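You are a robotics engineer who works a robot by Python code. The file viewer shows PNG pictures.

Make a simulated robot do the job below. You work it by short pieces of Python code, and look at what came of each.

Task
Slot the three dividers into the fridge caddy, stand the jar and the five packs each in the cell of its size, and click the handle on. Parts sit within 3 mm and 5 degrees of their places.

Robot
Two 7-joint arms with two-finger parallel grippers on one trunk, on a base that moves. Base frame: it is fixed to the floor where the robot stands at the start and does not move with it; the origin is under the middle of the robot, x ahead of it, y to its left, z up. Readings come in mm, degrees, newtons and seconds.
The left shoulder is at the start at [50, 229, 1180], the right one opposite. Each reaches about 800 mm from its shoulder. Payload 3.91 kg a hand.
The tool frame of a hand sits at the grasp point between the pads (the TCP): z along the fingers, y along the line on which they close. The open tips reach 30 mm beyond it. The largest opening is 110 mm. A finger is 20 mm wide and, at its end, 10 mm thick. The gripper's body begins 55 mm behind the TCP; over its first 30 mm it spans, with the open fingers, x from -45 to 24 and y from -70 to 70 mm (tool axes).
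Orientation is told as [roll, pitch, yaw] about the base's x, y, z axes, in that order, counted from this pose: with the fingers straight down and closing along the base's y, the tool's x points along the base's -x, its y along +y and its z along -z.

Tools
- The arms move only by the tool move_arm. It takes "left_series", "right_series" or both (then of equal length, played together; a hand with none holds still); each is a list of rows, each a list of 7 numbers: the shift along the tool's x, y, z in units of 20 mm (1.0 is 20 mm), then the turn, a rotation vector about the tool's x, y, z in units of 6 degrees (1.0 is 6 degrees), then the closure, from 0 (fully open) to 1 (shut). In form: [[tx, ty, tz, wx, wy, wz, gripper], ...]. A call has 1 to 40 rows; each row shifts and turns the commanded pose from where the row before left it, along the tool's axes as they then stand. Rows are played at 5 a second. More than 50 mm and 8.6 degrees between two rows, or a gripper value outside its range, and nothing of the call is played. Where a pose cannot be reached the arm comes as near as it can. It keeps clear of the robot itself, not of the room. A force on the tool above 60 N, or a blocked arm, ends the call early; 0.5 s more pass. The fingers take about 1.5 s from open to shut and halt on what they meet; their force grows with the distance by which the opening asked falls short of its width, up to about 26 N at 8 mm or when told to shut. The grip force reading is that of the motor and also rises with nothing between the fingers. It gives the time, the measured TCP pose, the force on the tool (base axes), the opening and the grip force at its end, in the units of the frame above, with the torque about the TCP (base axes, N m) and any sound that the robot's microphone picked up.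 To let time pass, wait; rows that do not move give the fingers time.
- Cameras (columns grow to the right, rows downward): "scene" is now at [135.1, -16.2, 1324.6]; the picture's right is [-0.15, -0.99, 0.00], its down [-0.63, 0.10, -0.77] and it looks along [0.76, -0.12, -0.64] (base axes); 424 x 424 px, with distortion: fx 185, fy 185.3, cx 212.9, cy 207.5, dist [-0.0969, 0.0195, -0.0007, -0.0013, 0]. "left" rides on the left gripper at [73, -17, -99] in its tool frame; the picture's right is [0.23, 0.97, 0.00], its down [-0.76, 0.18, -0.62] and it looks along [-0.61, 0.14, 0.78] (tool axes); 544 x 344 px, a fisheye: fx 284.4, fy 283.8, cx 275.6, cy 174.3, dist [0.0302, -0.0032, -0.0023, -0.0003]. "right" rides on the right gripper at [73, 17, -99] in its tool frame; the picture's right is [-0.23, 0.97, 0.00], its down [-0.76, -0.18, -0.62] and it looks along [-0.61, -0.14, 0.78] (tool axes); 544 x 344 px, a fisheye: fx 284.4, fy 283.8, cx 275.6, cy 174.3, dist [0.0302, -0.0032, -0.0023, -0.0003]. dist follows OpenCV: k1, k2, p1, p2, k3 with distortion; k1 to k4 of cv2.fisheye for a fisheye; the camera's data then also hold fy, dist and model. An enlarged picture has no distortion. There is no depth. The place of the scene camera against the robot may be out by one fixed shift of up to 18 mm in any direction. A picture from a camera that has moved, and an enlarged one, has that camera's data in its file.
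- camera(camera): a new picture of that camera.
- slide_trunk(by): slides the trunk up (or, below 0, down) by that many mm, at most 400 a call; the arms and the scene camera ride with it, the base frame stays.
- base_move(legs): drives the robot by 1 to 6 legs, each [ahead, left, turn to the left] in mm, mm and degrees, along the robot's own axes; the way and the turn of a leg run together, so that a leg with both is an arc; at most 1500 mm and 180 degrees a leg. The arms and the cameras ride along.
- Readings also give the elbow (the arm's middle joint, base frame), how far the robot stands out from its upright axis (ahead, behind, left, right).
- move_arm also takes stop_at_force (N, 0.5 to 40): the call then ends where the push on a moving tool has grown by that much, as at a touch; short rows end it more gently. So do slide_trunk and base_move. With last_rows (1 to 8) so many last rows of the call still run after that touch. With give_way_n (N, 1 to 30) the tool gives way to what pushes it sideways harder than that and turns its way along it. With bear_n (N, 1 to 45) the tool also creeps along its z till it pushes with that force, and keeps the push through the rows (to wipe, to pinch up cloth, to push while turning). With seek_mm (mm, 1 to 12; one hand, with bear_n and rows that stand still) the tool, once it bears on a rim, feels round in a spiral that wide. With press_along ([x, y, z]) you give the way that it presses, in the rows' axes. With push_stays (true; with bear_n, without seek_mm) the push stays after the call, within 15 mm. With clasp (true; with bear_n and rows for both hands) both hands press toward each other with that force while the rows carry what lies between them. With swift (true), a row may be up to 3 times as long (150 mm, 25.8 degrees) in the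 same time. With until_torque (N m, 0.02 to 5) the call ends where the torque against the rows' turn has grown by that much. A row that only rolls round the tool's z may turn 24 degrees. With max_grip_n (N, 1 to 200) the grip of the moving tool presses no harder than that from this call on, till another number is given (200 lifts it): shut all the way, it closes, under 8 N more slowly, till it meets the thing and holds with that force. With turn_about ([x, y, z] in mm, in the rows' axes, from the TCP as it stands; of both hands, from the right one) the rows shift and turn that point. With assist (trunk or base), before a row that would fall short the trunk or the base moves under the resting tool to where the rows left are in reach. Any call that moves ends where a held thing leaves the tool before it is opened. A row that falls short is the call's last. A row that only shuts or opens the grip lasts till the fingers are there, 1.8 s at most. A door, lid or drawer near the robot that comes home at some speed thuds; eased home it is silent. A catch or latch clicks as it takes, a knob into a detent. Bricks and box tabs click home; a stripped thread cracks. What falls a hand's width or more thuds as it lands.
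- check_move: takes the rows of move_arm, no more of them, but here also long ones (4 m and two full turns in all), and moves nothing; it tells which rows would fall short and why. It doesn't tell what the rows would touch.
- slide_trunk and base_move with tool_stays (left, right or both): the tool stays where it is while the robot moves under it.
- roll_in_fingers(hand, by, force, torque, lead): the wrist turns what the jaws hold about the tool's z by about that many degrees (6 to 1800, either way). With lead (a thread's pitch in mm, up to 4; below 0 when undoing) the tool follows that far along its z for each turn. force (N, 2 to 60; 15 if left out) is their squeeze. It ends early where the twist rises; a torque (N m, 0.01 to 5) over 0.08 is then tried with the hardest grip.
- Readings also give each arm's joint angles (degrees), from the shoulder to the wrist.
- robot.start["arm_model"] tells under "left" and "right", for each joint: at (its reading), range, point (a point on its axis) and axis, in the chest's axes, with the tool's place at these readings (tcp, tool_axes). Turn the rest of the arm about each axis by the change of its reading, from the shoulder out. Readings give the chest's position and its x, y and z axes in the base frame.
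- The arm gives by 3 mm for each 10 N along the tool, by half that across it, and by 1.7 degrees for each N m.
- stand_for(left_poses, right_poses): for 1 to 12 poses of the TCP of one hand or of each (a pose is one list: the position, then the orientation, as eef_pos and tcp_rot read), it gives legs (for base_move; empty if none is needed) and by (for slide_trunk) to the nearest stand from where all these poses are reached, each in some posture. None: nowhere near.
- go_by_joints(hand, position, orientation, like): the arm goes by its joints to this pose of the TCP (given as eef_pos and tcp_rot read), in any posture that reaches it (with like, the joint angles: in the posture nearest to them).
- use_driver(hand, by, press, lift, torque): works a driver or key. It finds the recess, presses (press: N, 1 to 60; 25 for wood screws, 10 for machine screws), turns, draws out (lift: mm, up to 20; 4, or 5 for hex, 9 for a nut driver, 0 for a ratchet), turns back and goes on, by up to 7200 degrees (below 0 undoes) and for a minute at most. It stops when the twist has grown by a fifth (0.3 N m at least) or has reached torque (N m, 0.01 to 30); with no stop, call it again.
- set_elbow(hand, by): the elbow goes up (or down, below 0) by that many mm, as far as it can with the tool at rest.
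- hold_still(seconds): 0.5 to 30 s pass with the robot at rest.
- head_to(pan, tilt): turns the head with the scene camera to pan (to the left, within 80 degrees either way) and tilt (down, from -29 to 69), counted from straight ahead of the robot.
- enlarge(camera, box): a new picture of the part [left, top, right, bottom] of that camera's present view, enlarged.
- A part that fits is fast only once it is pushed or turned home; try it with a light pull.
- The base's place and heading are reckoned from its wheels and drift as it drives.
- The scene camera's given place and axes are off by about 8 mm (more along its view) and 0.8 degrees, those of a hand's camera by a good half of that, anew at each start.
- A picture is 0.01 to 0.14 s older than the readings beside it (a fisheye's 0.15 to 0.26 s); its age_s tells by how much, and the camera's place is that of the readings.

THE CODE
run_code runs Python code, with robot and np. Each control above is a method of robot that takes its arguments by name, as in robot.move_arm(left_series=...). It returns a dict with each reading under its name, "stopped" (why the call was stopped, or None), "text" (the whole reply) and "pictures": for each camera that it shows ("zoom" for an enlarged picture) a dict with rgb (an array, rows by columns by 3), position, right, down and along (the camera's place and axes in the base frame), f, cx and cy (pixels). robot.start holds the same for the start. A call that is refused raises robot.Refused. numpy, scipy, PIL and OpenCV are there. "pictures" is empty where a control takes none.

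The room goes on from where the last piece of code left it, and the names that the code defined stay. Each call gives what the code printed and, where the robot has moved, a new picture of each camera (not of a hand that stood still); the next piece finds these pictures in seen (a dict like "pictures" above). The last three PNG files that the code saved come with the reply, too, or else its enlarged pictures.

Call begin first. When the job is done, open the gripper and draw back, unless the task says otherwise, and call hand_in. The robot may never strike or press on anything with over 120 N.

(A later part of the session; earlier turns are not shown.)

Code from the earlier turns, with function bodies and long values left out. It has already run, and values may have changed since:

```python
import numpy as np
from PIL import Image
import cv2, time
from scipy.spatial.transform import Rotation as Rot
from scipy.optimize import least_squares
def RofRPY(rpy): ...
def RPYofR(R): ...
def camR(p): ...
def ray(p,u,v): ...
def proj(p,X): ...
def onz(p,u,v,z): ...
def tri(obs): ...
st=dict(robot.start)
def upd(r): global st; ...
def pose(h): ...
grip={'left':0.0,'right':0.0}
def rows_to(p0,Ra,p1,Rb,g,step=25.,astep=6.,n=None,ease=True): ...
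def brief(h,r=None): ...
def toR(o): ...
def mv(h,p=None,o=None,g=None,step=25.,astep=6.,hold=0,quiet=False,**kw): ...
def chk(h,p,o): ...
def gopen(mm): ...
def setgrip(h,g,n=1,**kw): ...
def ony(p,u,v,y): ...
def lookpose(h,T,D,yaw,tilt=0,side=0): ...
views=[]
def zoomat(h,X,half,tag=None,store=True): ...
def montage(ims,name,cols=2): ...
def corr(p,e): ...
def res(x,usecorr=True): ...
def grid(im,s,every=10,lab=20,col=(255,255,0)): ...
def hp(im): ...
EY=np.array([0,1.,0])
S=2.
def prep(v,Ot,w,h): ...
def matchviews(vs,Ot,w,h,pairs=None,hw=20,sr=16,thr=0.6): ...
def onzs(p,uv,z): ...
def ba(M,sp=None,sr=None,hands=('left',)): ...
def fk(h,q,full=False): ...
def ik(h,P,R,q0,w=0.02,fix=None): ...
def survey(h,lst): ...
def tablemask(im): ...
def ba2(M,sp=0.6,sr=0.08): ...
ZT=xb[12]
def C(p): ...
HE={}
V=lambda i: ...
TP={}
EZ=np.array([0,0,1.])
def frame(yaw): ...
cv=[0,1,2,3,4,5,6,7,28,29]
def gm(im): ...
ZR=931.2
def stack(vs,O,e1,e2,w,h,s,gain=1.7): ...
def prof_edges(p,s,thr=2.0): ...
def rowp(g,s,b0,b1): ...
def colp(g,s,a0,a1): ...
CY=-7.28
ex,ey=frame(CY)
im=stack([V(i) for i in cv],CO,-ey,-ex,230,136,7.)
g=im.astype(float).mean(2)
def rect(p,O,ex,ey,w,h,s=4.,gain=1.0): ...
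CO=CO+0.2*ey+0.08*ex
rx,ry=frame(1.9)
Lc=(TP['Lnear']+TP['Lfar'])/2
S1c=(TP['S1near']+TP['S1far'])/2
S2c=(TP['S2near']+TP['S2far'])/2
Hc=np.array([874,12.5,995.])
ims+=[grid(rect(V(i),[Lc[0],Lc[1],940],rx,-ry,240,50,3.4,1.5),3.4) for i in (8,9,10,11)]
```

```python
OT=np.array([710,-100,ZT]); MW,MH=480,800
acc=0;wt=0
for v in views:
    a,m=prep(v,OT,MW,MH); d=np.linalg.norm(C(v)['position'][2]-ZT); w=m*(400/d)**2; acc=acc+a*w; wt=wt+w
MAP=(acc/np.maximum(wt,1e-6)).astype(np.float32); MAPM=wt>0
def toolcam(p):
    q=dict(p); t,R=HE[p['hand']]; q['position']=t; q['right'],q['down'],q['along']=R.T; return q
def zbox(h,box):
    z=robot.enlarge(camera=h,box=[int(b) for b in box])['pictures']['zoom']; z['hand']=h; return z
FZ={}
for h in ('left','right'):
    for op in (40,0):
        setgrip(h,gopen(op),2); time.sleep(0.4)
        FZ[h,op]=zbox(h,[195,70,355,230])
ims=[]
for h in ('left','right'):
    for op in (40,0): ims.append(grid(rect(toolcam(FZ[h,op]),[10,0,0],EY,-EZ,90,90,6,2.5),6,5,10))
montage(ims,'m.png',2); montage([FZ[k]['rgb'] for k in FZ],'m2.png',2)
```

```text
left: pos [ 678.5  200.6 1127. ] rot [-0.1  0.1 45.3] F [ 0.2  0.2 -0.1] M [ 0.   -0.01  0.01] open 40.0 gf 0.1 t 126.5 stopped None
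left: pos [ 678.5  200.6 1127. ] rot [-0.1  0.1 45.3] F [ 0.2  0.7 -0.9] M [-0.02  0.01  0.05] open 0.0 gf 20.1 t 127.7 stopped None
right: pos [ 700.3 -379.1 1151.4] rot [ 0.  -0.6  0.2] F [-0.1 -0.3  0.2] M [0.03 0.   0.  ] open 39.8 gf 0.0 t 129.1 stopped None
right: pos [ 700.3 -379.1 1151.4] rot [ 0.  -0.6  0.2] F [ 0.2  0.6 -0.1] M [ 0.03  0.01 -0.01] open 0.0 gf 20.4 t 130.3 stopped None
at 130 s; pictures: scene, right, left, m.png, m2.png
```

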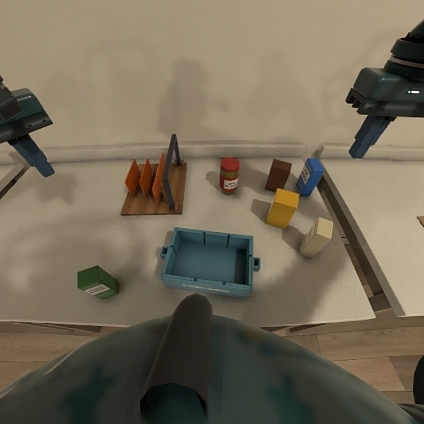

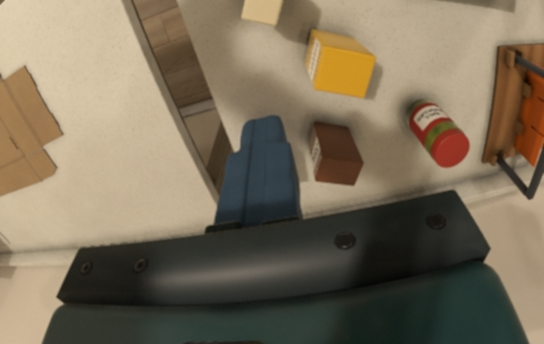

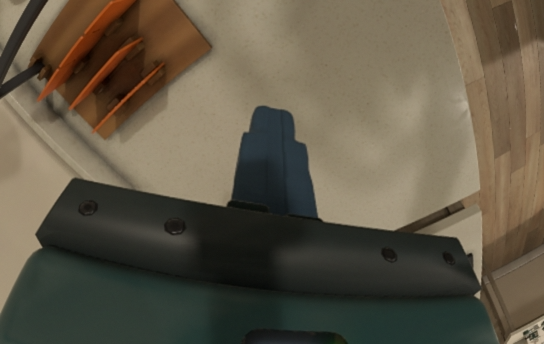

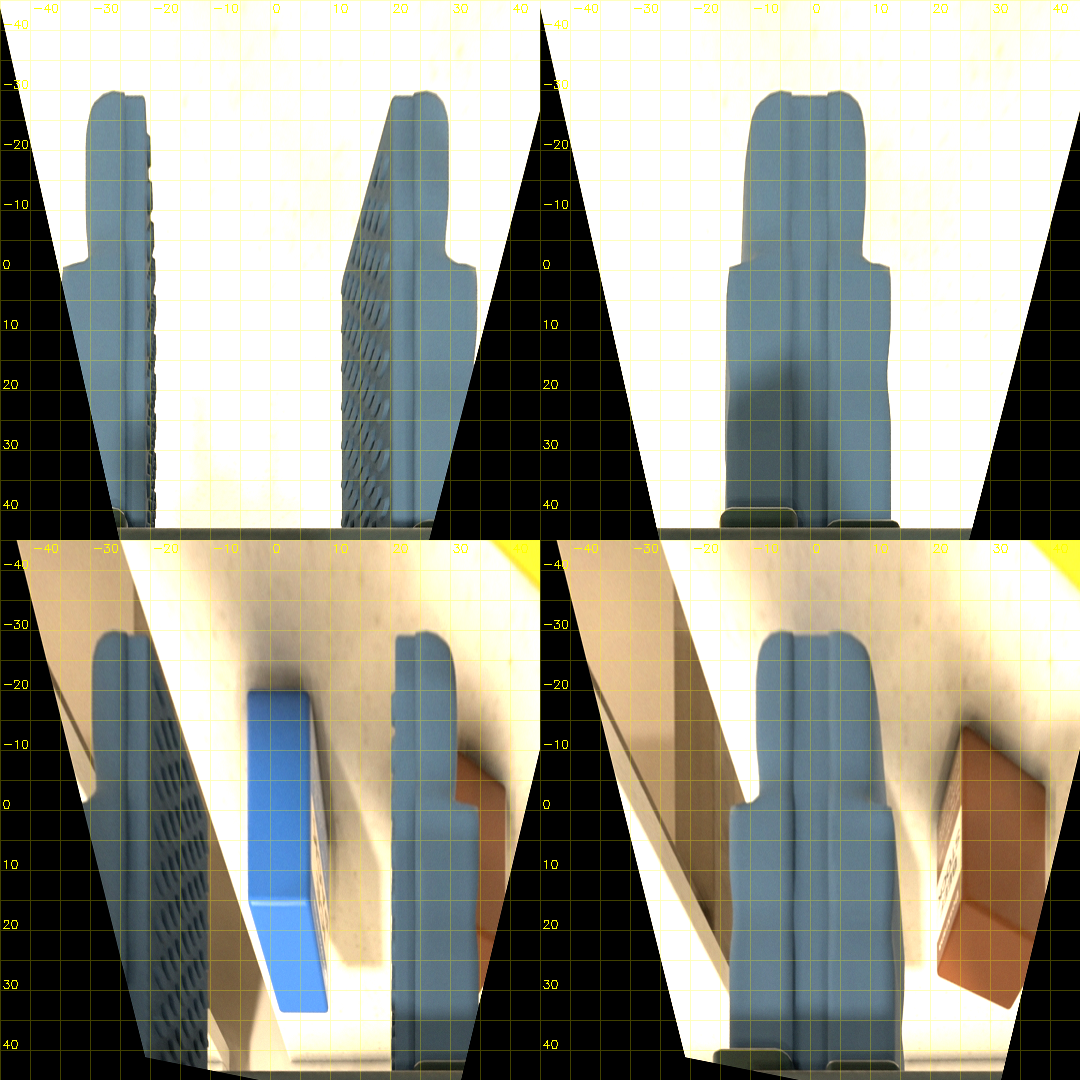

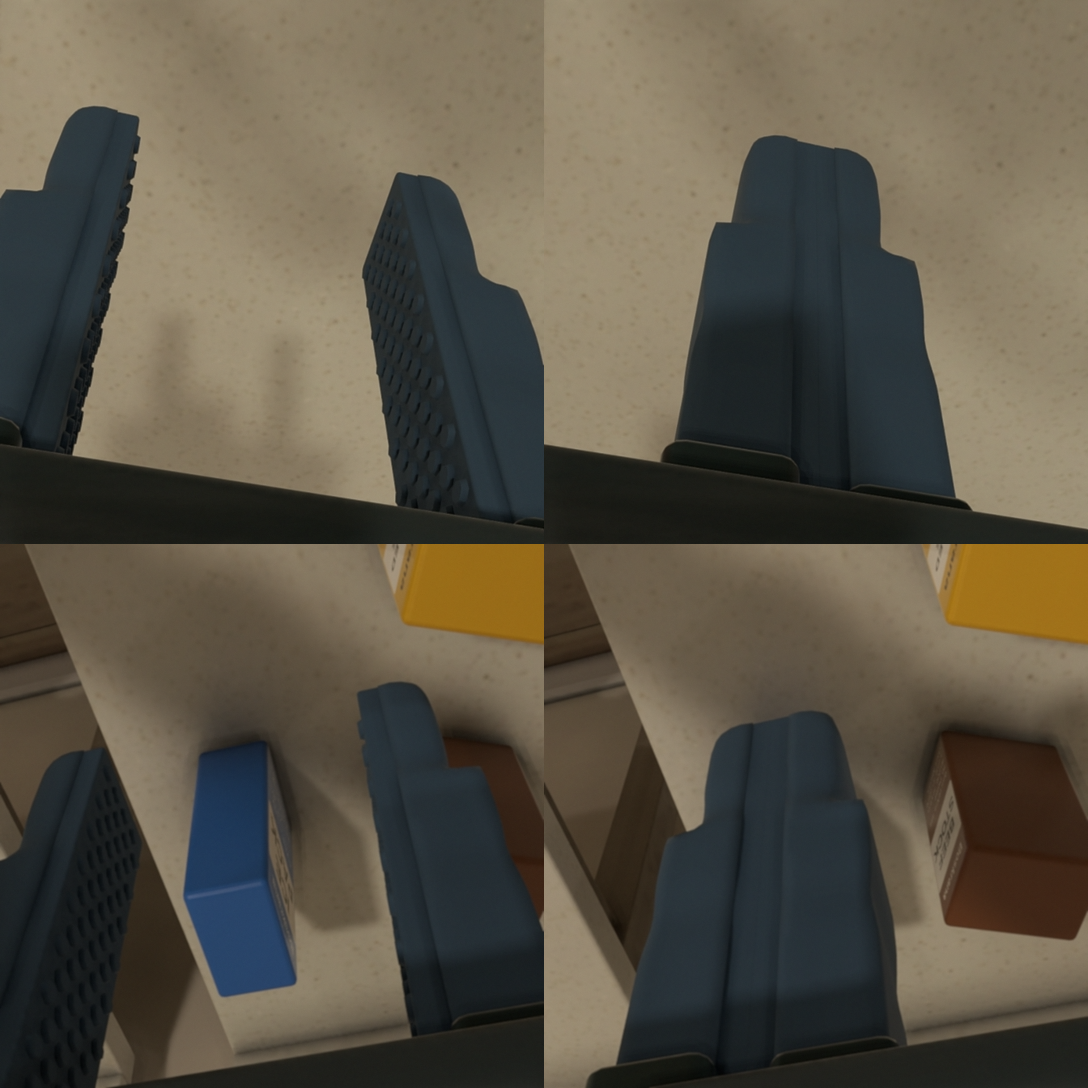

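```python
BOXES={'left':[[130,0,400,230],[300,0,544,244],[0,0,200,200]],'right':[[140,0,410,230],[0,0,244,244],[344,0,544,200]]}
def matchmap(z,hw=20,sr=12,thr=0.55):
    q=C(z); c=onz(q,272,200,ZT); c=np.array([np.clip(round(c[0]),560,860),np.clip(round(c[1]),-350,150),ZT])
    w=h=300; a,m=prep(z,c,w,h); H,W=a.shape
    x0=int(round((c[0]-OT[0]+MW/2-w/2)*S)); y0=int(round((c[1]-OT[1]+MH/2-h/2)*S))
    pad=200; b=np.pad(MAP,pad)[y0+pad:y0+pad+H,x0+pad:x0+pad+W]; mb=np.pad(MAPM,pad)[y0+pad:y0+pad+H,x0+pad:x0+pad+W]
    mm=cv2.blur((m&mb).astype(np.float32),(2*hw,2*hw)); loc=[]
    for y in range(hw+sr,H-hw-sr,20):
        for x in range(hw+sr,W-hw-sr,20):
            if mm[y,x]<0.8: continue
            cc=cv2.matchTemplate(b[y-hw-sr:y+hw+sr+1,x-hw-sr:x+hw+sr+1],a[y-hw:y+hw+1,x-hw:x+hw+1],cv2.TM_CCOEFF_NORMED)
            _,mx,_,(px,py)=cv2.minMaxLoc(cc)
            if mx<thr or min(px,py)<1 or max(px,py)>2*sr-1: continue
            dx=px-sr+0.5*(cc[py,px-1]-cc[py,px+1])/(cc[py,px-1]-2*mx+cc[py,px+1]); dy=py-sr+0.5*(cc[py-1,px]-cc[py+1,px])/(cc[py-1,px]-2*mx+cc[py+1,px])
            A=c+np.array([(x-W/2)/S,(y-H/2)/S,0]); loc.append((A,A+np.array([dx/S,dy/S,0])))
    if not loc: return np.zeros((0,3)),np.zeros((0,3))
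    loc=np.array(loc); return (loc[:,0]-q['position'])@camR(q),loc[:,1]
true={}; last={}
def locate(h,boxes=None,verbose=True):
    time.sleep(0.3)
    zs=[zbox(h,b) for b in (boxes or BOXES[h])]
    ms=[matchmap(z) for z in zs]; D=np.concatenate([m[0] for m in ms]); X=np.concatenate([m[1] for m in ms])
    q=C(zs[0]); P0_,R0_=q['position'],camR(q)
    def cam(x): return P0_+x[:3],Rot.from_rotvec(np.radians(x[3:])).as_matrix()@R0_
    def f(x):
        P,R=cam(x); d=D@R.T; return np.r_[((P+d*((ZT-P[2])/d[:,2])[:,None])-X)[:,:2].ravel()/0.25,x[:3]/0.8,x[3:]/0.1]
    s=least_squares(f,np.zeros(6),loss='cauchy',f_scale=6.); s=least_squares(f,s.x,loss='cauchy',f_scale=2.); P,R=cam(s.x)
    for z in zs: z['ref']=(P,R)
    t,Rh=HE[h]; Rt=R@Rh.T; Pt=P-Rt@t; true[h]=(Pt,Rt); last[h]=zs
    if verbose: print(f'locate {h}: n {[len(m[0]) for m in ms]} med {np.median(abs(s.fun[:-6]))*0.25 if len(D) else -1:.2f} d {s.x} -> TCP {Pt} {RPYofR(Rt)}  (read {np.array(st[h+"_eef_pos"])})')
    return Pt,Rt
def rel(h,frm,P,R,g=None,step=25.,astep=6.,hold=2,quiet=False,**kw):
    if g is not None: grip[h]=g
    rows=rows_to(frm[0],frm[1],P,toR(R),grip[h],step,astep)+[[0,0,0,0,0,0,grip[h]]]*hold
    for i in range(0,len(rows),40):
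        r=upd(robot.move_arm(**{h+'_series':rows[i:i+40]},**kw))
        if r['stopped']: break
    true[h]=(np.array(P,float),toR(R))
    if not quiet or r['stopped']: brief(h,r)
    return r
def fine(h,P,R,tol=0.3,atol=0.12,n=3):
    R=toR(R)
    for i in range(n+1):
        Pt,Rt=locate(h); e=np.array(P)-Pt; a=np.degrees(Rot.from_matrix(R@Rt.T).as_rotvec())
        if (np.linalg.norm(e)<tol and np.linalg.norm(a)<atol) or i==n: print('  err',e,a); return Pt,Rt
        rel(h,(Pt,Rt),P,R,quiet=True)
LC=Lc+0.2*rx; LC[2]=940.3
grip['left']=gopen(22); grip['right']=0.
setgrip('right',0.)
G1=np.array([*(LC-8*rx)[:2],950.])
mv('left',[G1[0],G1[1],1060],[0,0,1.9],hold=2); print(st['left_joint angles'])
fine('left',[G1[0],G1[1],1060],[0,0,1.9])
```

```text
right: pos [ 700.3 -379.1 1151.4] rot [ 0.  -0.6  0.2] F [-0.1 -0.1 -0.1] M [0.02 0.   0.  ] open 110.1 gf 0.2 t 132.1 stopped None
left: pos [ 865.7   57.3 1060.8] rot [ 0.1 -0.3  1.7] F [0.1 0.  0.9] M [-0.04  0.    0.  ] open 21.9 gf 0.1 t 134.8 stopped None
[105.9, 24.4, -105.6, 65.2, -73.4, 88.1, -139.6]
locate left: n [57, 190, 154] med 0.04 d [-0.98 -0.29  1.   -0.17  0.05 -0.05] -> TCP [ 865.75   56.   1061.13] [ 0.11 -0.15  1.62]  (read [ 865.7   57.3 1060.8])
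locate left: n [57, 191, 154] med 0.04 d [-0.72  1.02  0.15 -0.1  -0.05 -0.  ] -> TCP [ 866.28   58.02 1060.14] [ 0.1  -0.2   1.71]  (read [ 867.5   58.4 1060.8])
locate left: n [57, 197, 155] med 0.04 d [-0.53 -1.85 -0.51 -0.02 -0.03  0.  ] -> TCP [ 866.39   57.85 1059.99] [0.11 0.34 2.19]  (read [ 867.6   58.4 1060.8])
locate left: n [58, 190, 154] med 0.04 d [ 0.86 -1.14  0.4  -0.09  0.04  0.06] -> TCP [ 864.94   58.65 1059.8 ] [-0.39 -0.18  1.72]  (read [ 865.1   59.  1060. ])
  err [ 1.04 -0.7   0.2 ] [0.38 0.19 0.18]
at 137 s; pictures: scene, right, left, 262_zoom.png, 263_zoom.png, 264_zoom.png
```

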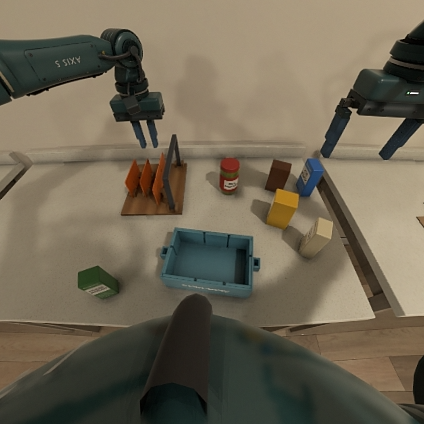

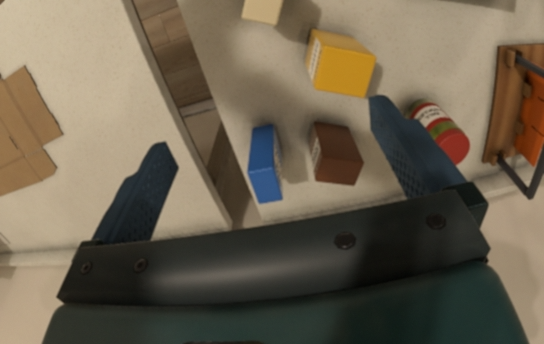

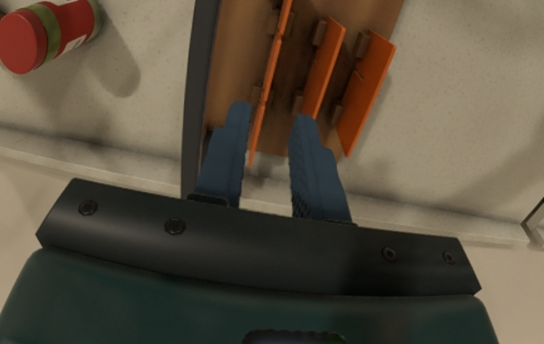

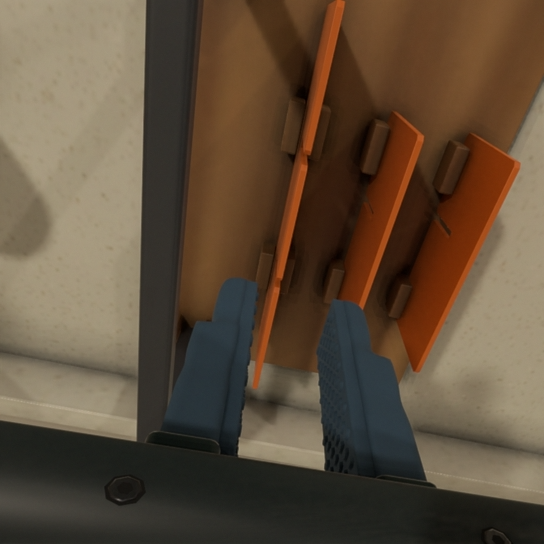

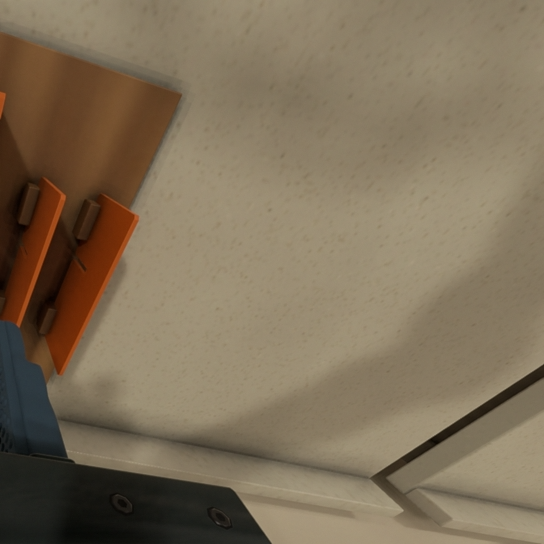

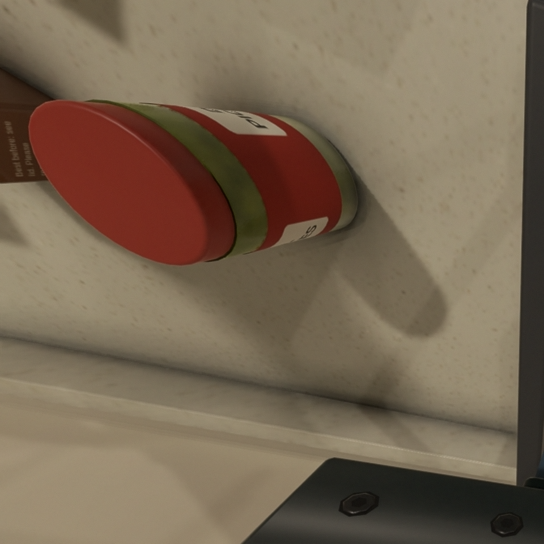

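```python
h='left'; BL=[BOXES['left'][1],BOXES['left'][2]]
upd(robot.hold_still(seconds=2)); locate(h,BL); print(st['left_joint angles'])
def raw(h,rows,**kw):
    r=upd(robot.move_arm(**{h+'_series':[list(map(float,x))+[grip[h]] for x in rows]},**kw)); return r
Z6=[0]*6
for k in range(2):
    raw(h,[[0,0,-0.5,0,0,0],Z6,Z6]); locate(h,BL); print(st['left_joint angles'])
    raw(h,[[0,0,0.5,0,0,0],Z6,Z6]); locate(h,BL); print(st['left_joint angles'])
raw(h,[[0,0,0.25,0,0,0]]*4+[Z6,Z6]); locate(h,BL); print(st['left_joint angles'])
for k in range(3):
    raw(h,[[0,0.025,0,0,0,0],Z6,Z6]); locate(h,BL); print(st['left_joint angles'])
```

```text
locate left: n [189, 151] med 0.04 d [ 0.98 -1.5   0.56 -0.08  0.02  0.04] -> TCP [ 865.07   58.08 1059.96] [-0.38 -0.17  1.7 ]  (read [ 865.1   58.9 1060. ])
[105.8, 25.1, -105.5, 65.9, -73.3, 87.7, -139.6]
locate left: n [196, 144] med 0.04 d [-1.84 -0.09 -0.33  0.06 -0.01  0.01] -> TCP [ 864.96   57.55 1070.19] [-0.41 -0.2   1.71]  (read [ 865.4   57.1 1070.2])
[106.5, 24.8, -105.0, 65.3, -72.9, 88.8, -139.7]
locate left: n [191, 154] med 0.04 d [ 0.27  0.44 -0.41 -0.11  0.04 -0.03] -> TCP [ 865.23   58.42 1059.7 ] [-0.38 -0.18  1.72]  (read [ 865.5   58.1 1059.6])
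[105.6, 25.1, -105.3, 65.9, -73.5, 87.8, -139.5]
locate left: n [195, 144] med 0.05 d [-1.13  0.    1.72  0.04 -0.09 -0.02] -> TCP [ 865.69   57.85 1069.86] [-0.41 -0.2   1.71]  (read [ 866.2   57.2 1070.1])
[106.3, 24.7, -104.8, 64.9, -73.1, 89.0, -140.0]
locate left: n [191, 155] med 0.04 d [ 0.36  0.29  0.17 -0.01 -0.02 -0.05] -> TCP [ 865.03   58.85 1060.06] [-0.38 -0.17  1.7 ]  (read [ 865.    58.7 1059.8])
[105.5, 25.2, -105.1, 65.9, -73.7, 87.9, -139.5]
locate left: n [179, 168] med 0.04 d [ 0.6  -1.29  0.65 -0.04 -0.   -0.01] -> TCP [ 865.15   58.79 1039.24] [-0.38 -0.17  1.71]  (read [ 864.2   59.6 1039.7])
[104.8, 25.3, -107.5, 66.7, -73.2, 85.0, -139.4]
locate left: n [183, 162] med 0.04 d [-0.82 -0.48  1.03 -0.06 -0.01 -0.02] -> TCP [ 865.15   60.08 1039.13] [-0.4  -0.17  1.72]  (read [ 865.3   60.1 1037.7])
[104.8, 25.4, -107.5, 66.8, -73.2, 85.1, -139.5]
locate left: n [183, 164] med 0.04 d [-0.81 -0.56  1.06 -0.04 -0.01 -0.03] -> TCP [ 865.16   59.92 1039.17] [-0.39 -0.17  1.71]  (read [ 865.3   60.  1037.7])
[104.8, 25.4, -107.5, 66.8, -73.2, 85.1, -139.5]
locate left: n [186, 159] med 0.05 d [-0.79  0.04  0.59  0.04 -0.13 -0.02] -> TCP [ 865.18   60.92 1039.18] [-0.38 -0.17  1.7 ]  (read [ 865.3   62.  1038.8])
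[104.8, 25.5, -107.5, 66.8, -73.2, 85.1, -139.6]
at 145 s; pictures: scene, left, 289_zoom.png, 291_zoom.png, 292_zoom.png
```

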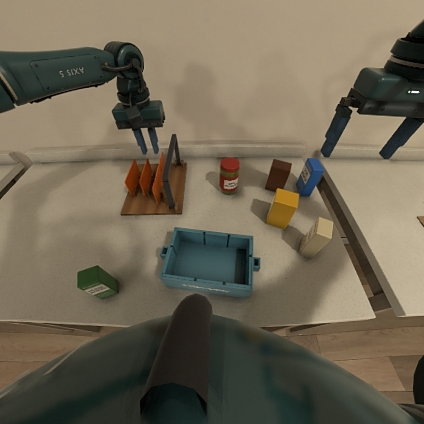

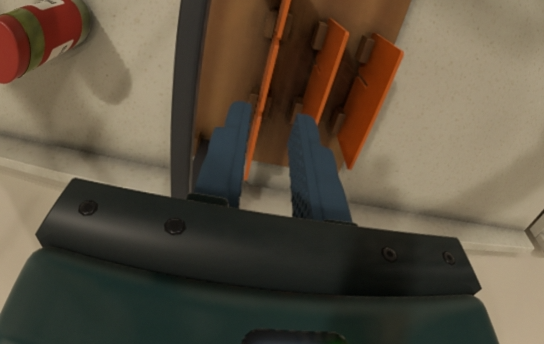

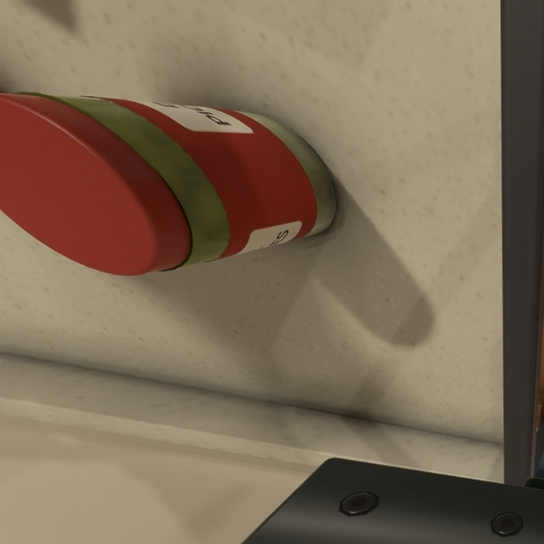

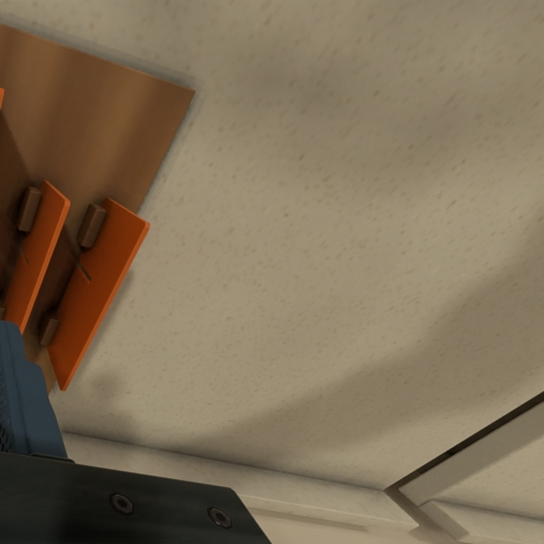

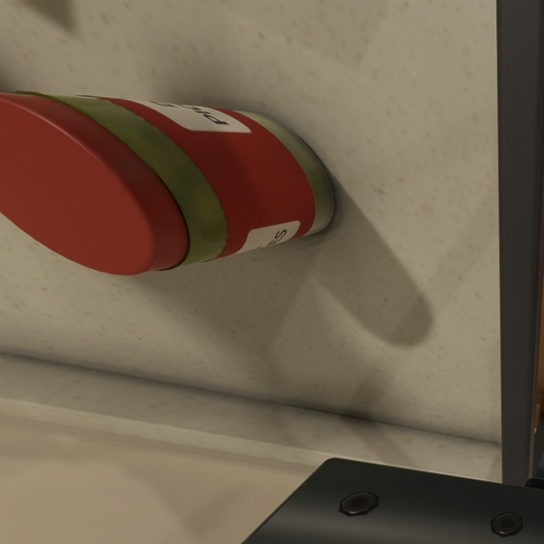

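```python
out=[]
for k in range(8):
    upd(robot.hold_still(seconds=0.5)); P,R=locate(h,BL,verbose=False); print(st['t'],P,RPYofR(R),st['chest position'])
```

```text
145.7 [ 865.2    60.97 1039.21] [-0.39 -0.16  1.71] [288.3, -110.6, 1179.5]
146.2 [ 865.18   60.98 1039.2 ] [-0.39 -0.16  1.71] [288.3, -110.6, 1179.5]
146.7 [ 865.19   60.94 1039.17] [-0.39 -0.17  1.71] [288.3, -110.6, 1179.5]
147.2 [ 865.17   60.97 1039.17] [-0.39 -0.17  1.71] [288.3, -110.6, 1179.5]
147.8 [ 865.2    60.94 1039.18] [-0.39 -0.16  1.71] [288.3, -110.6, 1179.5]
148.3 [ 865.21   60.95 1039.18] [-0.39 -0.16  1.7 ] [288.3, -110.6, 1179.5]
148.8 [ 865.19   60.95 1039.17] [-0.39 -0.17  1.71] [288.3, -110.6, 1179.5]
149.3 [ 865.21   60.97 1039.16] [-0.39 -0.16  1.71] [288.3, -110.6, 1179.5]
at 149 s; pictures: scene, 314_zoom.png, 316_zoom.png, 317_zoom.png
```

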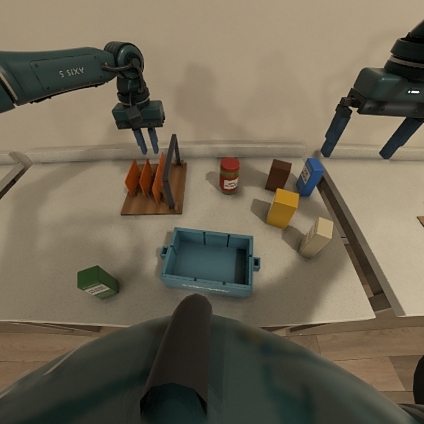

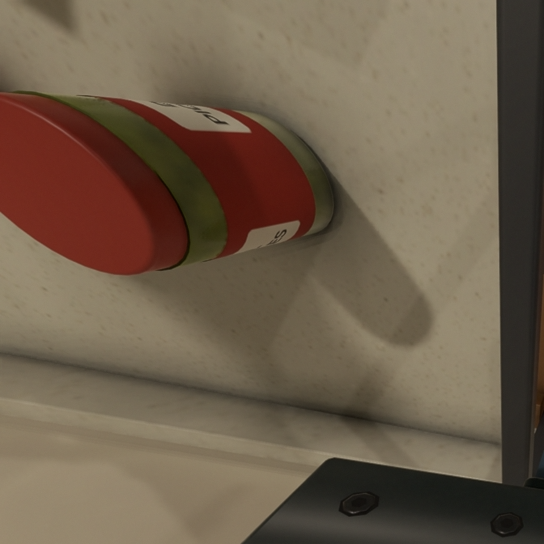

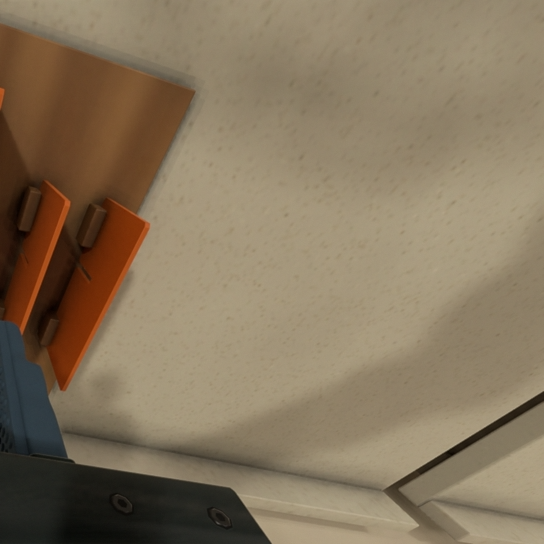

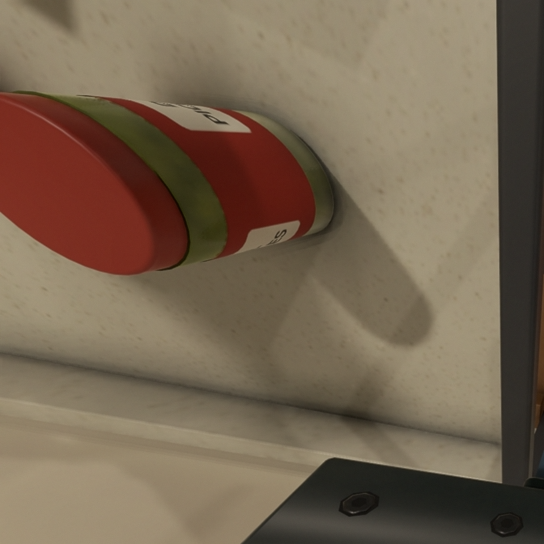

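```python
def fine(h,P,R,tol=0.45,atol=0.25,n=3,boxes=None):
    R=toR(R)
    for i in range(n+1):
        Pt,Rt=locate(h,boxes); e=np.array(P)-Pt; a=np.degrees(Rot.from_matrix(R@Rt.T).as_rotvec())
        if (np.linalg.norm(e)<tol and np.linalg.norm(a)<atol) or i==n: print('  err',e,a); return Pt,Rt
        k=1.0 if i==0 else 0.6
        Rn=Rt if np.linalg.norm(a)<atol else Rot.from_rotvec(np.radians(a)*k).as_matrix()@Rt
        rel(h,(Pt,Rt),Pt+e*(1.0 if np.linalg.norm(e)>1.5 else 0.7),Rn,quiet=True)
def save(ims,cols=3,name='m.png'): montage([i['rgb'] if isinstance(i,dict) else i for i in ims],name,cols)
RL=RofRPY([0,0,1.9]); G1=np.array([LC[0],LC[1],951.])
rel(h,true[h],G1+[0,0,35],RL,step=15,stop_at_force=5)
fine(h,G1+[0,0,35],RL,n=1)
rel(h,true[h],G1,true[h][1],step=8,stop_at_force=4)
locate(h); save(last[h][:1])
```

```text
left: pos [873.2  56.3 986.9] rot [ 0.1 -0.2  1.8] F [0.  0.1 0. ] M [0.02 0.01 0.01] open 21.9 gf 0.1 t 152.1 stopped None
locate left: n [1, 149, 105] med 0.04 d [ 0.55  0.55  0.26 -0.02 -0.01  0.04] -> TCP [872.97  56.53 986.62] [ 0.13 -0.17  1.73]  (read [873.2  56.3 986.9])
locate left: n [0, 149, 105] med 0.03 d [-0.23  0.01 -0.15 -0.05  0.01  0.05] -> TCP [874.97  58.15 986.16] [0.13 0.34 2.2 ]  (read [874.2  58.6 984.8])
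  err [-1.    0.05 -0.16] [-0.12 -0.34 -0.3 ]
left: pos [873.5  59.5 950.5] rot [0.1 0.4 2.4] F [-0.2  0.  -0.4] M [0.   0.03 0.01] open 21.9 gf 0.0 t 154.7 stopped None
locate left: n [0, 114, 45] med 0.03 d [-0.6  -0.51  0.44  0.03  0.04 -0.  ] -> TCP [873.78  59.39 950.51] [0.15 0.29 2.21]  (read [873.5  59.5 950.5])
at 155 s; pictures: scene, left, m.png
```

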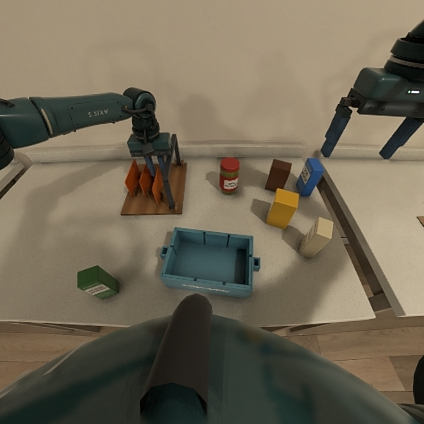

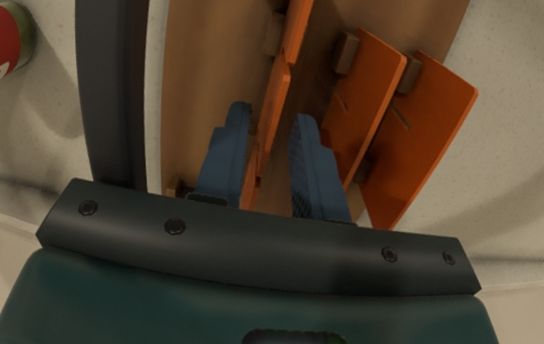

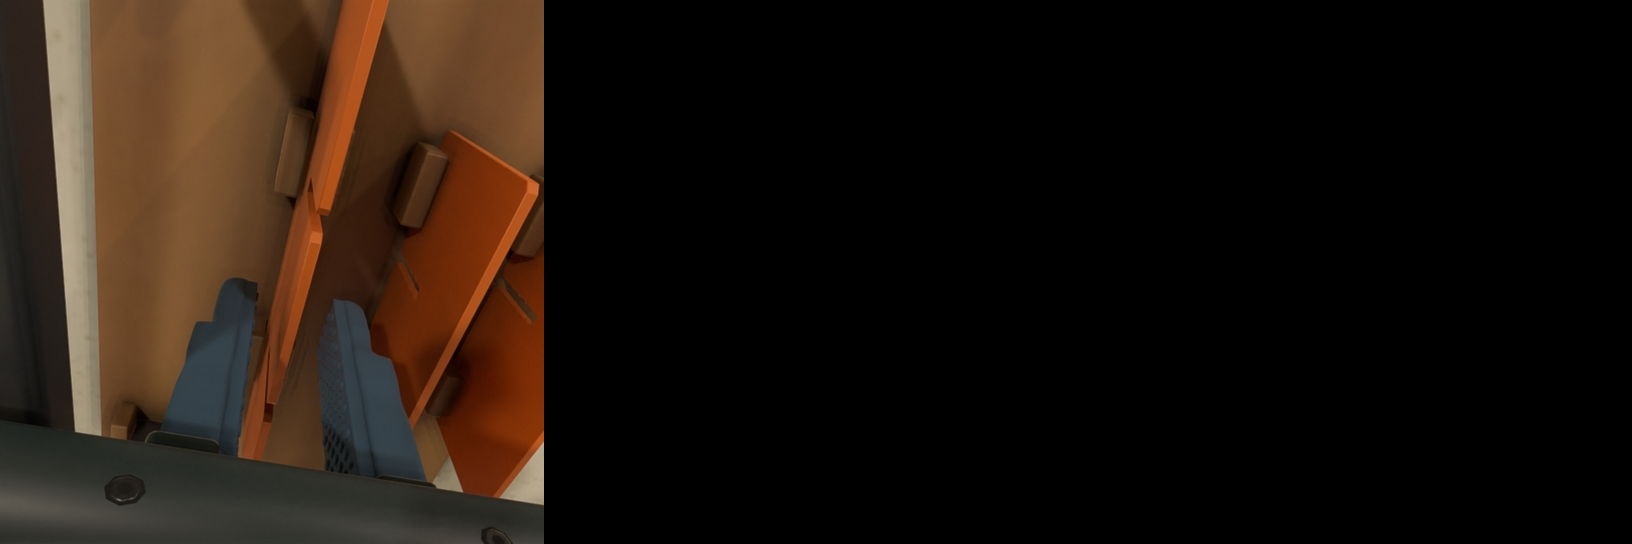

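```python
def save(ims,cols=3,name='m.png'): montage([i['rgb'] if isinstance(i,dict) else i for i in ims],name,min(cols,len(ims)))
P,R=true[h]; rel(h,true[h],P+[0,-0.6,0],R,quiet=True); locate(h,BL)
setgrip(h,gopen(8),1); setgrip(h,1.0,4)
P,R=locate(h); GR=(P.copy(),R.copy())
# divider frame in world: x along length (far +), y normal, z up, origin top centre
def rel_pose(Pt,Rt,Po,Ro): return Rt.T@(Po-Pt),Rt.T@Ro
Rz=lambda a: Rot.from_euler('z',a,degrees=True).as_matrix()
OBJ=rel_pose(P,R,LC,Rz(1.9)); print(OBJ)
zA=zbox(h,[180,0,400,220]); zA['ref']=last[h][0]['ref']
save([zA,grid(rect(C(zA),LC,rx,-ry,160,30,5,1.5),5)],1)
```

```text
locate left: n [114, 45] med 0.04 d [-0.96  0.24  1.61  0.06 -0.03 -0.02] -> TCP [873.69  58.44 950.65] [0.14 0.31 2.22]  (read [873.8  58.7 951.2])
left: pos [873.8  58.7 951.1] rot [0.1 0.4 2.4] F [-0.1 -0.2  0.6] M [ 0.01 -0.01 -0.02] open 8.0 gf 0.0 t 156.0 stopped None
left: pos [873.8  58.7 951.1] rot [0.1 0.4 2.4] F [ 0.1 -0.1 -0.4] M [-0.01  0.02 -0.02] open 2.2 gf 25.7 t 157.2 stopped None
locate left: n [0, 114, 44] med 0.03 d [-0.85  0.23  1.62  0.05 -0.02 -0.01] -> TCP [873.68  58.41 950.54] [0.14 0.32 2.21]  (read [873.8  58.7 951.1])
(array([-0.34, -0.24, 10.24]), array([[-1.  , -0.01,  0.01],
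       [-0.01,  1.  ,  0.  ],
       [-0.01,  0.  , -1.  ]]))
at 157 s; pictures: scene, left, m.png
```

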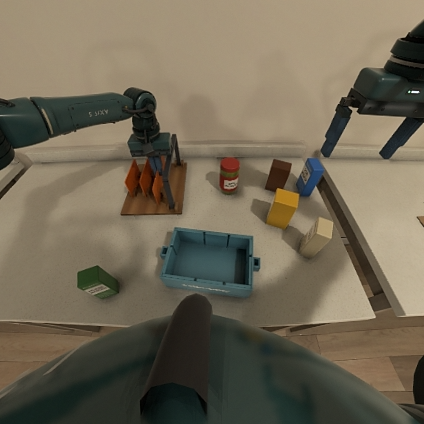

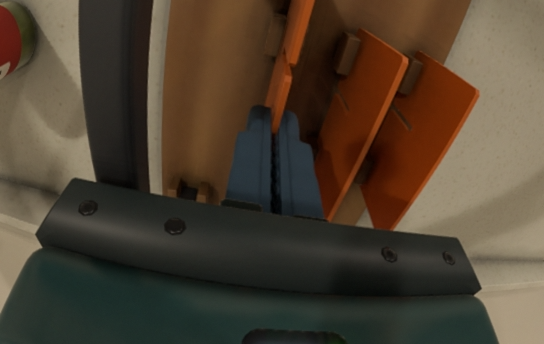

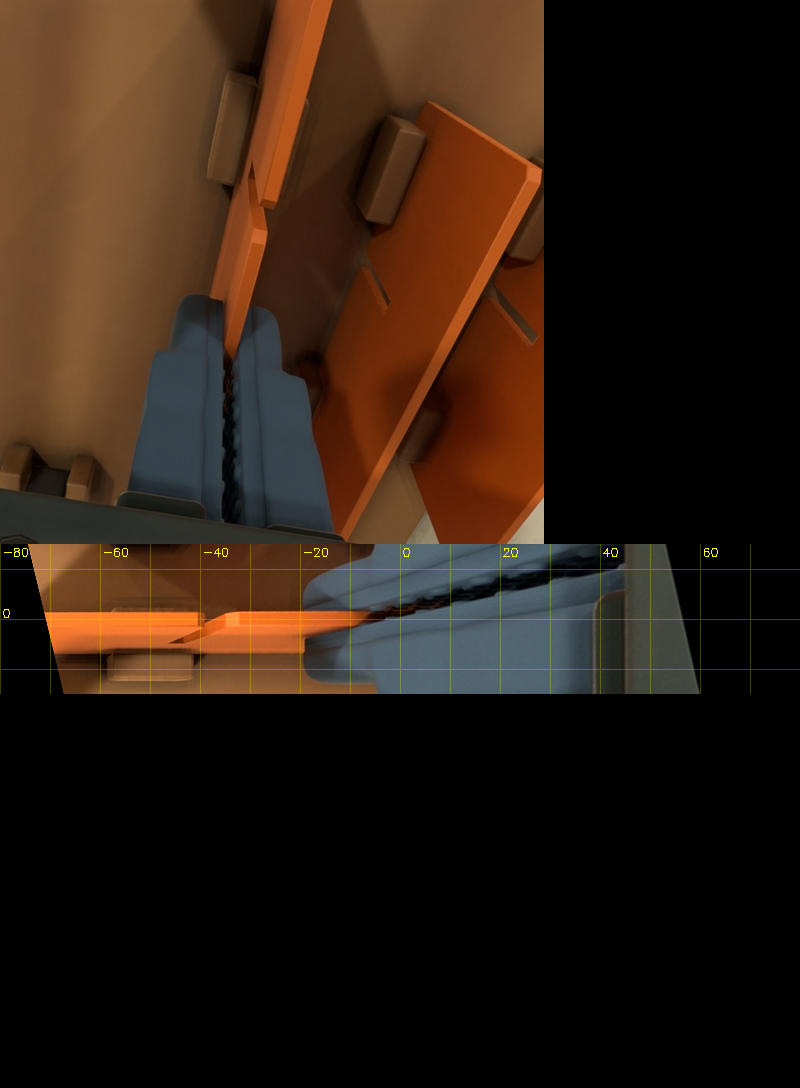

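```python
def inhand_plate(Pt,Rt,Po,Ro):
    t,R=rel_pose(Pt,Rt,Po,Ro); t[1]=0; x=R[:,0].copy(); x[1]=0; x/=np.linalg.norm(x); y=np.array([0,np.sign(R[1,1]),0.]); return t,np.array([x,y,np.cross(x,y)]).T
OBJ=inhand_plate(*GR,LC,Rz(1.9))
def tool_for(Po,Ro,OBJ): Rt=Ro@OBJ[1].T; return np.array(Po)-Rt@OBJ[0],Rt
def obj_of(Pt,Rt,OBJ): return Pt+Rt@OBJ[0],Rt@OBJ[1]
P,R=true[h]
rel(h,true[h],P+[0,0,30],R,step=6,hold=0,stop_at_force=8)
rel(h,true[h],P+[0,0,155],R,step=20)
def cad(u,v,z): 
    ex,ey=frame(CY); p=CO+u*ex+v*ey; p[2]=z; return p
Pt,Rt=tool_for(cad(11.85,0,ZR+70+25),Rz(CY+90),OBJ); print(Pt,RPYofR(Rt))
rel(h,true[h],[Pt[0],Pt[1],1105],Rt,step=20,astep=5)
rel(h,true[h],Pt,Rt,step=15); print(st['left_joint angles'])
locate(h); save(last[h])
```

```text
left: pos [873.6  60.1 979.3] rot [0.1 0.4 2.4] F [ 0.3  0.5 -0.4] M [ 0.01  0.04 -0.03] open 2.2 gf 25.9 t 158.8 stopped None
left: pos [ 873.8   59.8 1106.4] rot [0.1 0.4 2.4] F [-0.3 -0.6  0. ] M [-0.01  0.   -0.04] open 2.2 gf 25.6 t 160.7 stopped None
[ 604.65 -110.53 1036.44] [ 0.    0.32 82.72]
left: pos [ 605.1 -109.5 1105.8] rot [ 0.   0.3 82.8] F [-0.3  0.3  0.3] M [-0.03  0.01  0.01] open 2.2 gf 25.9 t 164.6 stopped None
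left: pos [ 605.2 -110.6 1036.1] rot [-0.1  0.3 82.7] F [-0.4  0.   0. ] M [ 0.   -0.03 -0.02] open 2.2 gf 26.7 t 166.1 stopped None
[125.0, 12.0, -112.6, 116.6, -63.0, 64.0, -5.8]
locate left: n [122, 27, 345] med 0.04 d [-0.44  0.58 -0.76  0.07 -0.02 -0.05] -> TCP [ 605.65 -111.16 1037.07] [-0.03  0.29 82.66]  (read [ 605.2 -110.6 1036.1])
at 166 s; pictures: scene, left, m.png
```

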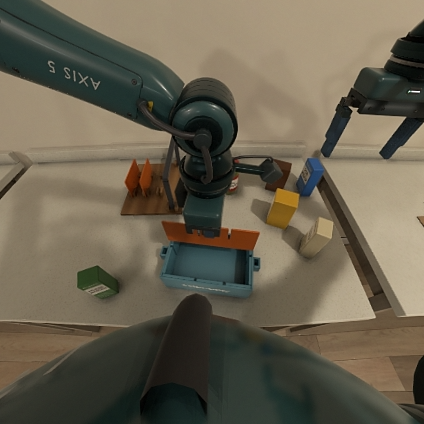

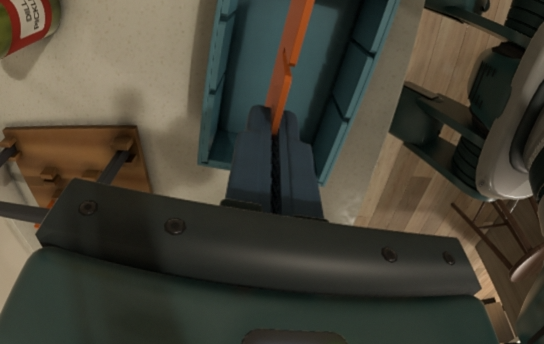

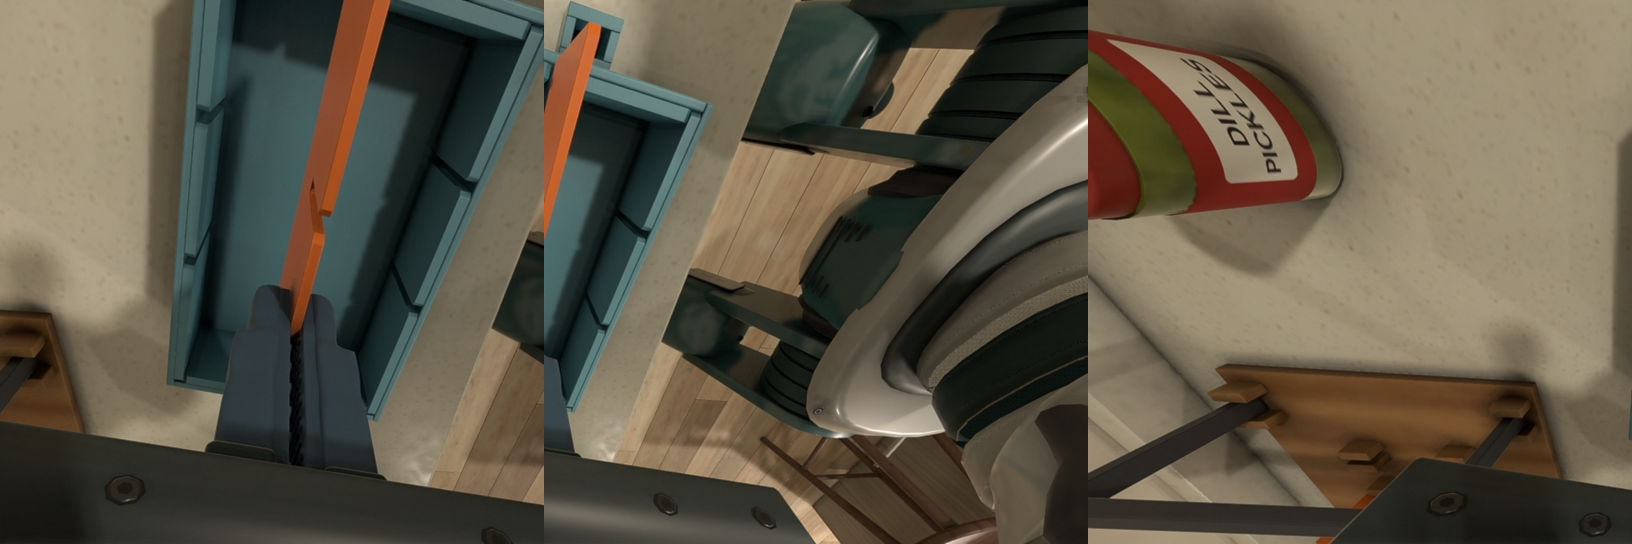

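```python
Pt,Rt=tool_for(cad(11.85,0,ZR+70+3),Rz(CY+90),OBJ)
rel(h,true[h],Pt,true[h][1],step=8,stop_at_force=3)
BC=[BOXES['left'][0],BOXES['left'][2]]
fine(h,Pt,Rt,tol=0.4,boxes=BC)
def cadcoords(P):
    ex,ey=frame(CY); d=np.array(P)-CO; return np.array([d@ex,d@ey,P[2]])
def showobj(h):
    Po,Ro=obj_of(*true[h],OBJ); print('obj in caddy',cadcoords(Po),(Rot.from_matrix(Rz(-CY)@Ro)).as_euler('xyz',degrees=True)); return Po,Ro
showobj(h)
sc=robot.camera(camera='scene')['pictures']['scene']
def szoom(X,half):
    sc=robot.camera(camera='scene')['pictures']['scene']; u,v=proj(sc,X)[0]; return zbox('scene',[u-half,v-half,u+half,v+half])
save([szoom(cad(12,85,ZR),20),szoom(cad(12,-85,ZR),20),szoom(cad(12,0,ZR),55),zbox('left',[250,0,370,120])],2)
```

```text
left: pos [ 604.4 -109.6 1016.2] rot [-0.1  0.3 82.7] F [ 0.7  0.6 -0.2] M [-0.01 -0.04  0.  ] open 2.2 gf 25.8 t 167.7 stopped None
locate left: n [100, 341] med 0.03 d [-1.43  0.92  0.6  -0.05  0.03  0.03] -> TCP [ 604.05 -110.32 1014.88] [-0.09  0.39 82.72]  (read [ 604.4 -109.6 1016.2])
locate left: n [102, 341] med 0.03 d [-0.98  0.9   0.61 -0.03  0.05  0.01] -> TCP [ 604.54 -110.31 1015.02] [-0.05  0.38 82.72]  (read [ 604.4 -109.5 1016.3])
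locate left: n [103, 338] med 0.03 d [-0.96  0.97  0.58 -0.03  0.05  0.01] -> TCP [ 604.55 -110.26 1015.08] [-0.05  0.38 82.73]  (read [ 604.5 -109.5 1016.3])
locate left: n [103, 338] med 0.03 d [-1.01  0.95  0.54 -0.03  0.04  0.01] -> TCP [ 604.53 -110.27 1015.04] [-0.06  0.38 82.72]  (read [ 604.5 -109.5 1016.3])
  err [ 0.12 -0.26 -0.6 ] [ 0.07  0.05 -0.  ]
obj in caddy [  11.71    0.23 1004.8 ] [-0.06  0.06 90.  ]
at 170 s; pictures: scene, left, m.png
```

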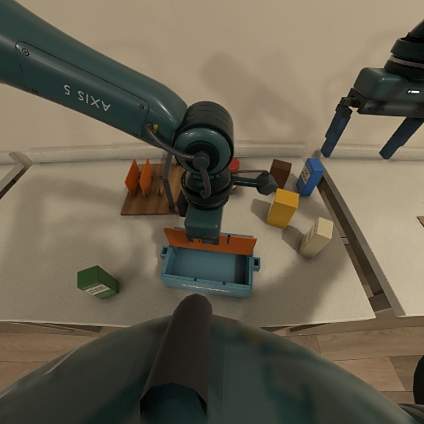

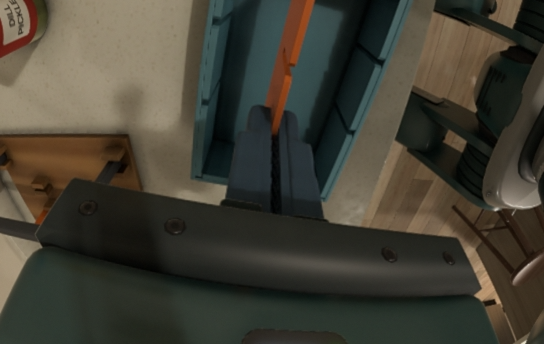

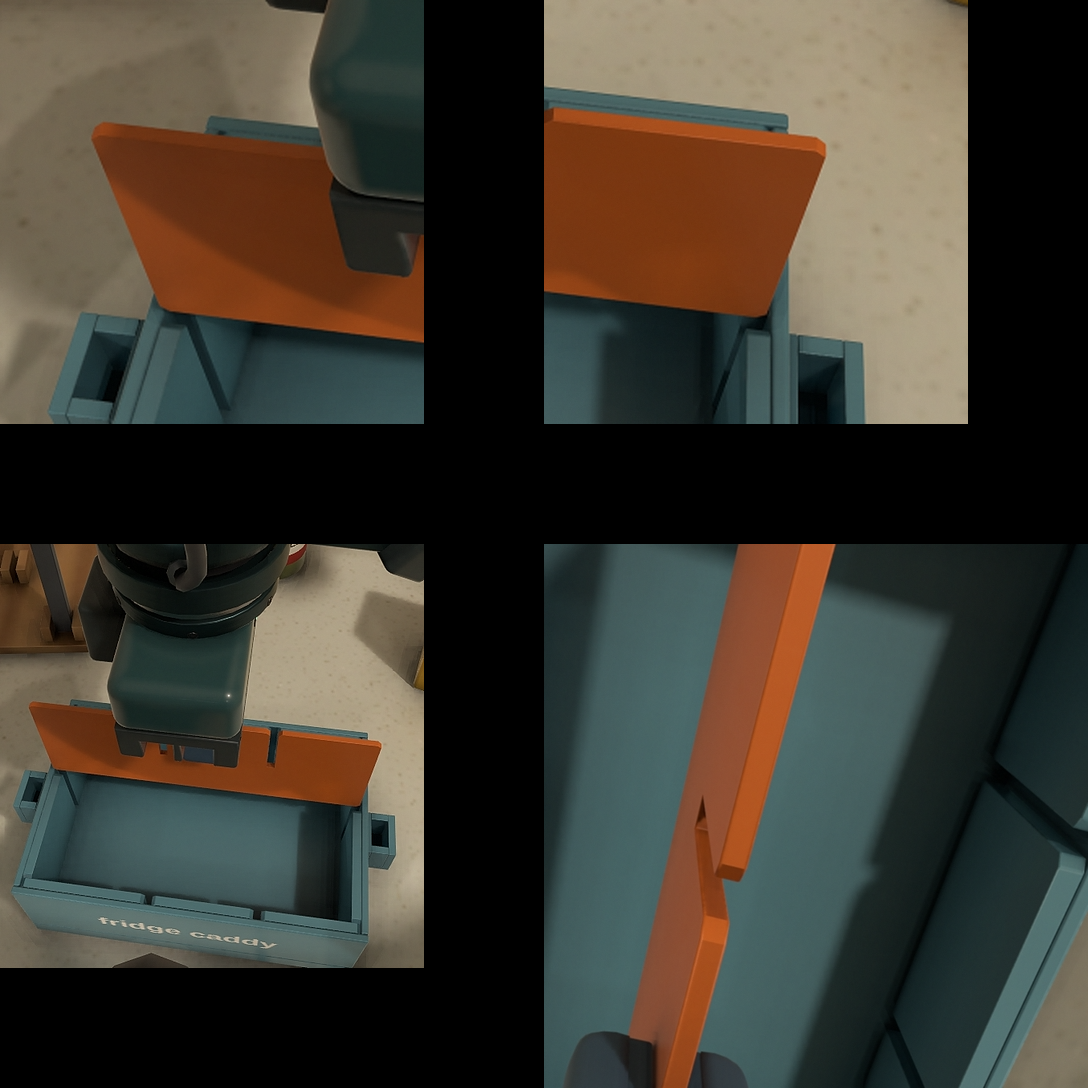

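```python
P,R=true[h]
rel(h,true[h],P+[0,0,-14],R,step=2,stop_at_force=4,hold=3)
locate(h,BC); showobj(h)
save([szoom(cad(12,85,ZR),20),szoom(cad(12,-85,ZR),20)],2)
```

```text
left: pos [ 604.3 -111.2 1000.6] rot [-0.2  0.5 82.7] F [ 0.2 -2.3  0.2] M [-0.09  0.05  0.  ] open 2.2 gf 26.3 t 172.0 stopped None
locate left: n [88, 338] med 0.03 d [-1.24  0.26 -0.07 -0.01 -0.02 -0.02] -> TCP [ 605.08 -110.27 1000.4 ] [-0.08  0.56 82.72]  (read [ 604.3 -111.2 1000.6])
obj in caddy [ 12.26   0.27 990.15] [-0.08  0.24 90.  ]
at 172 s; pictures: scene, left, m.png
```

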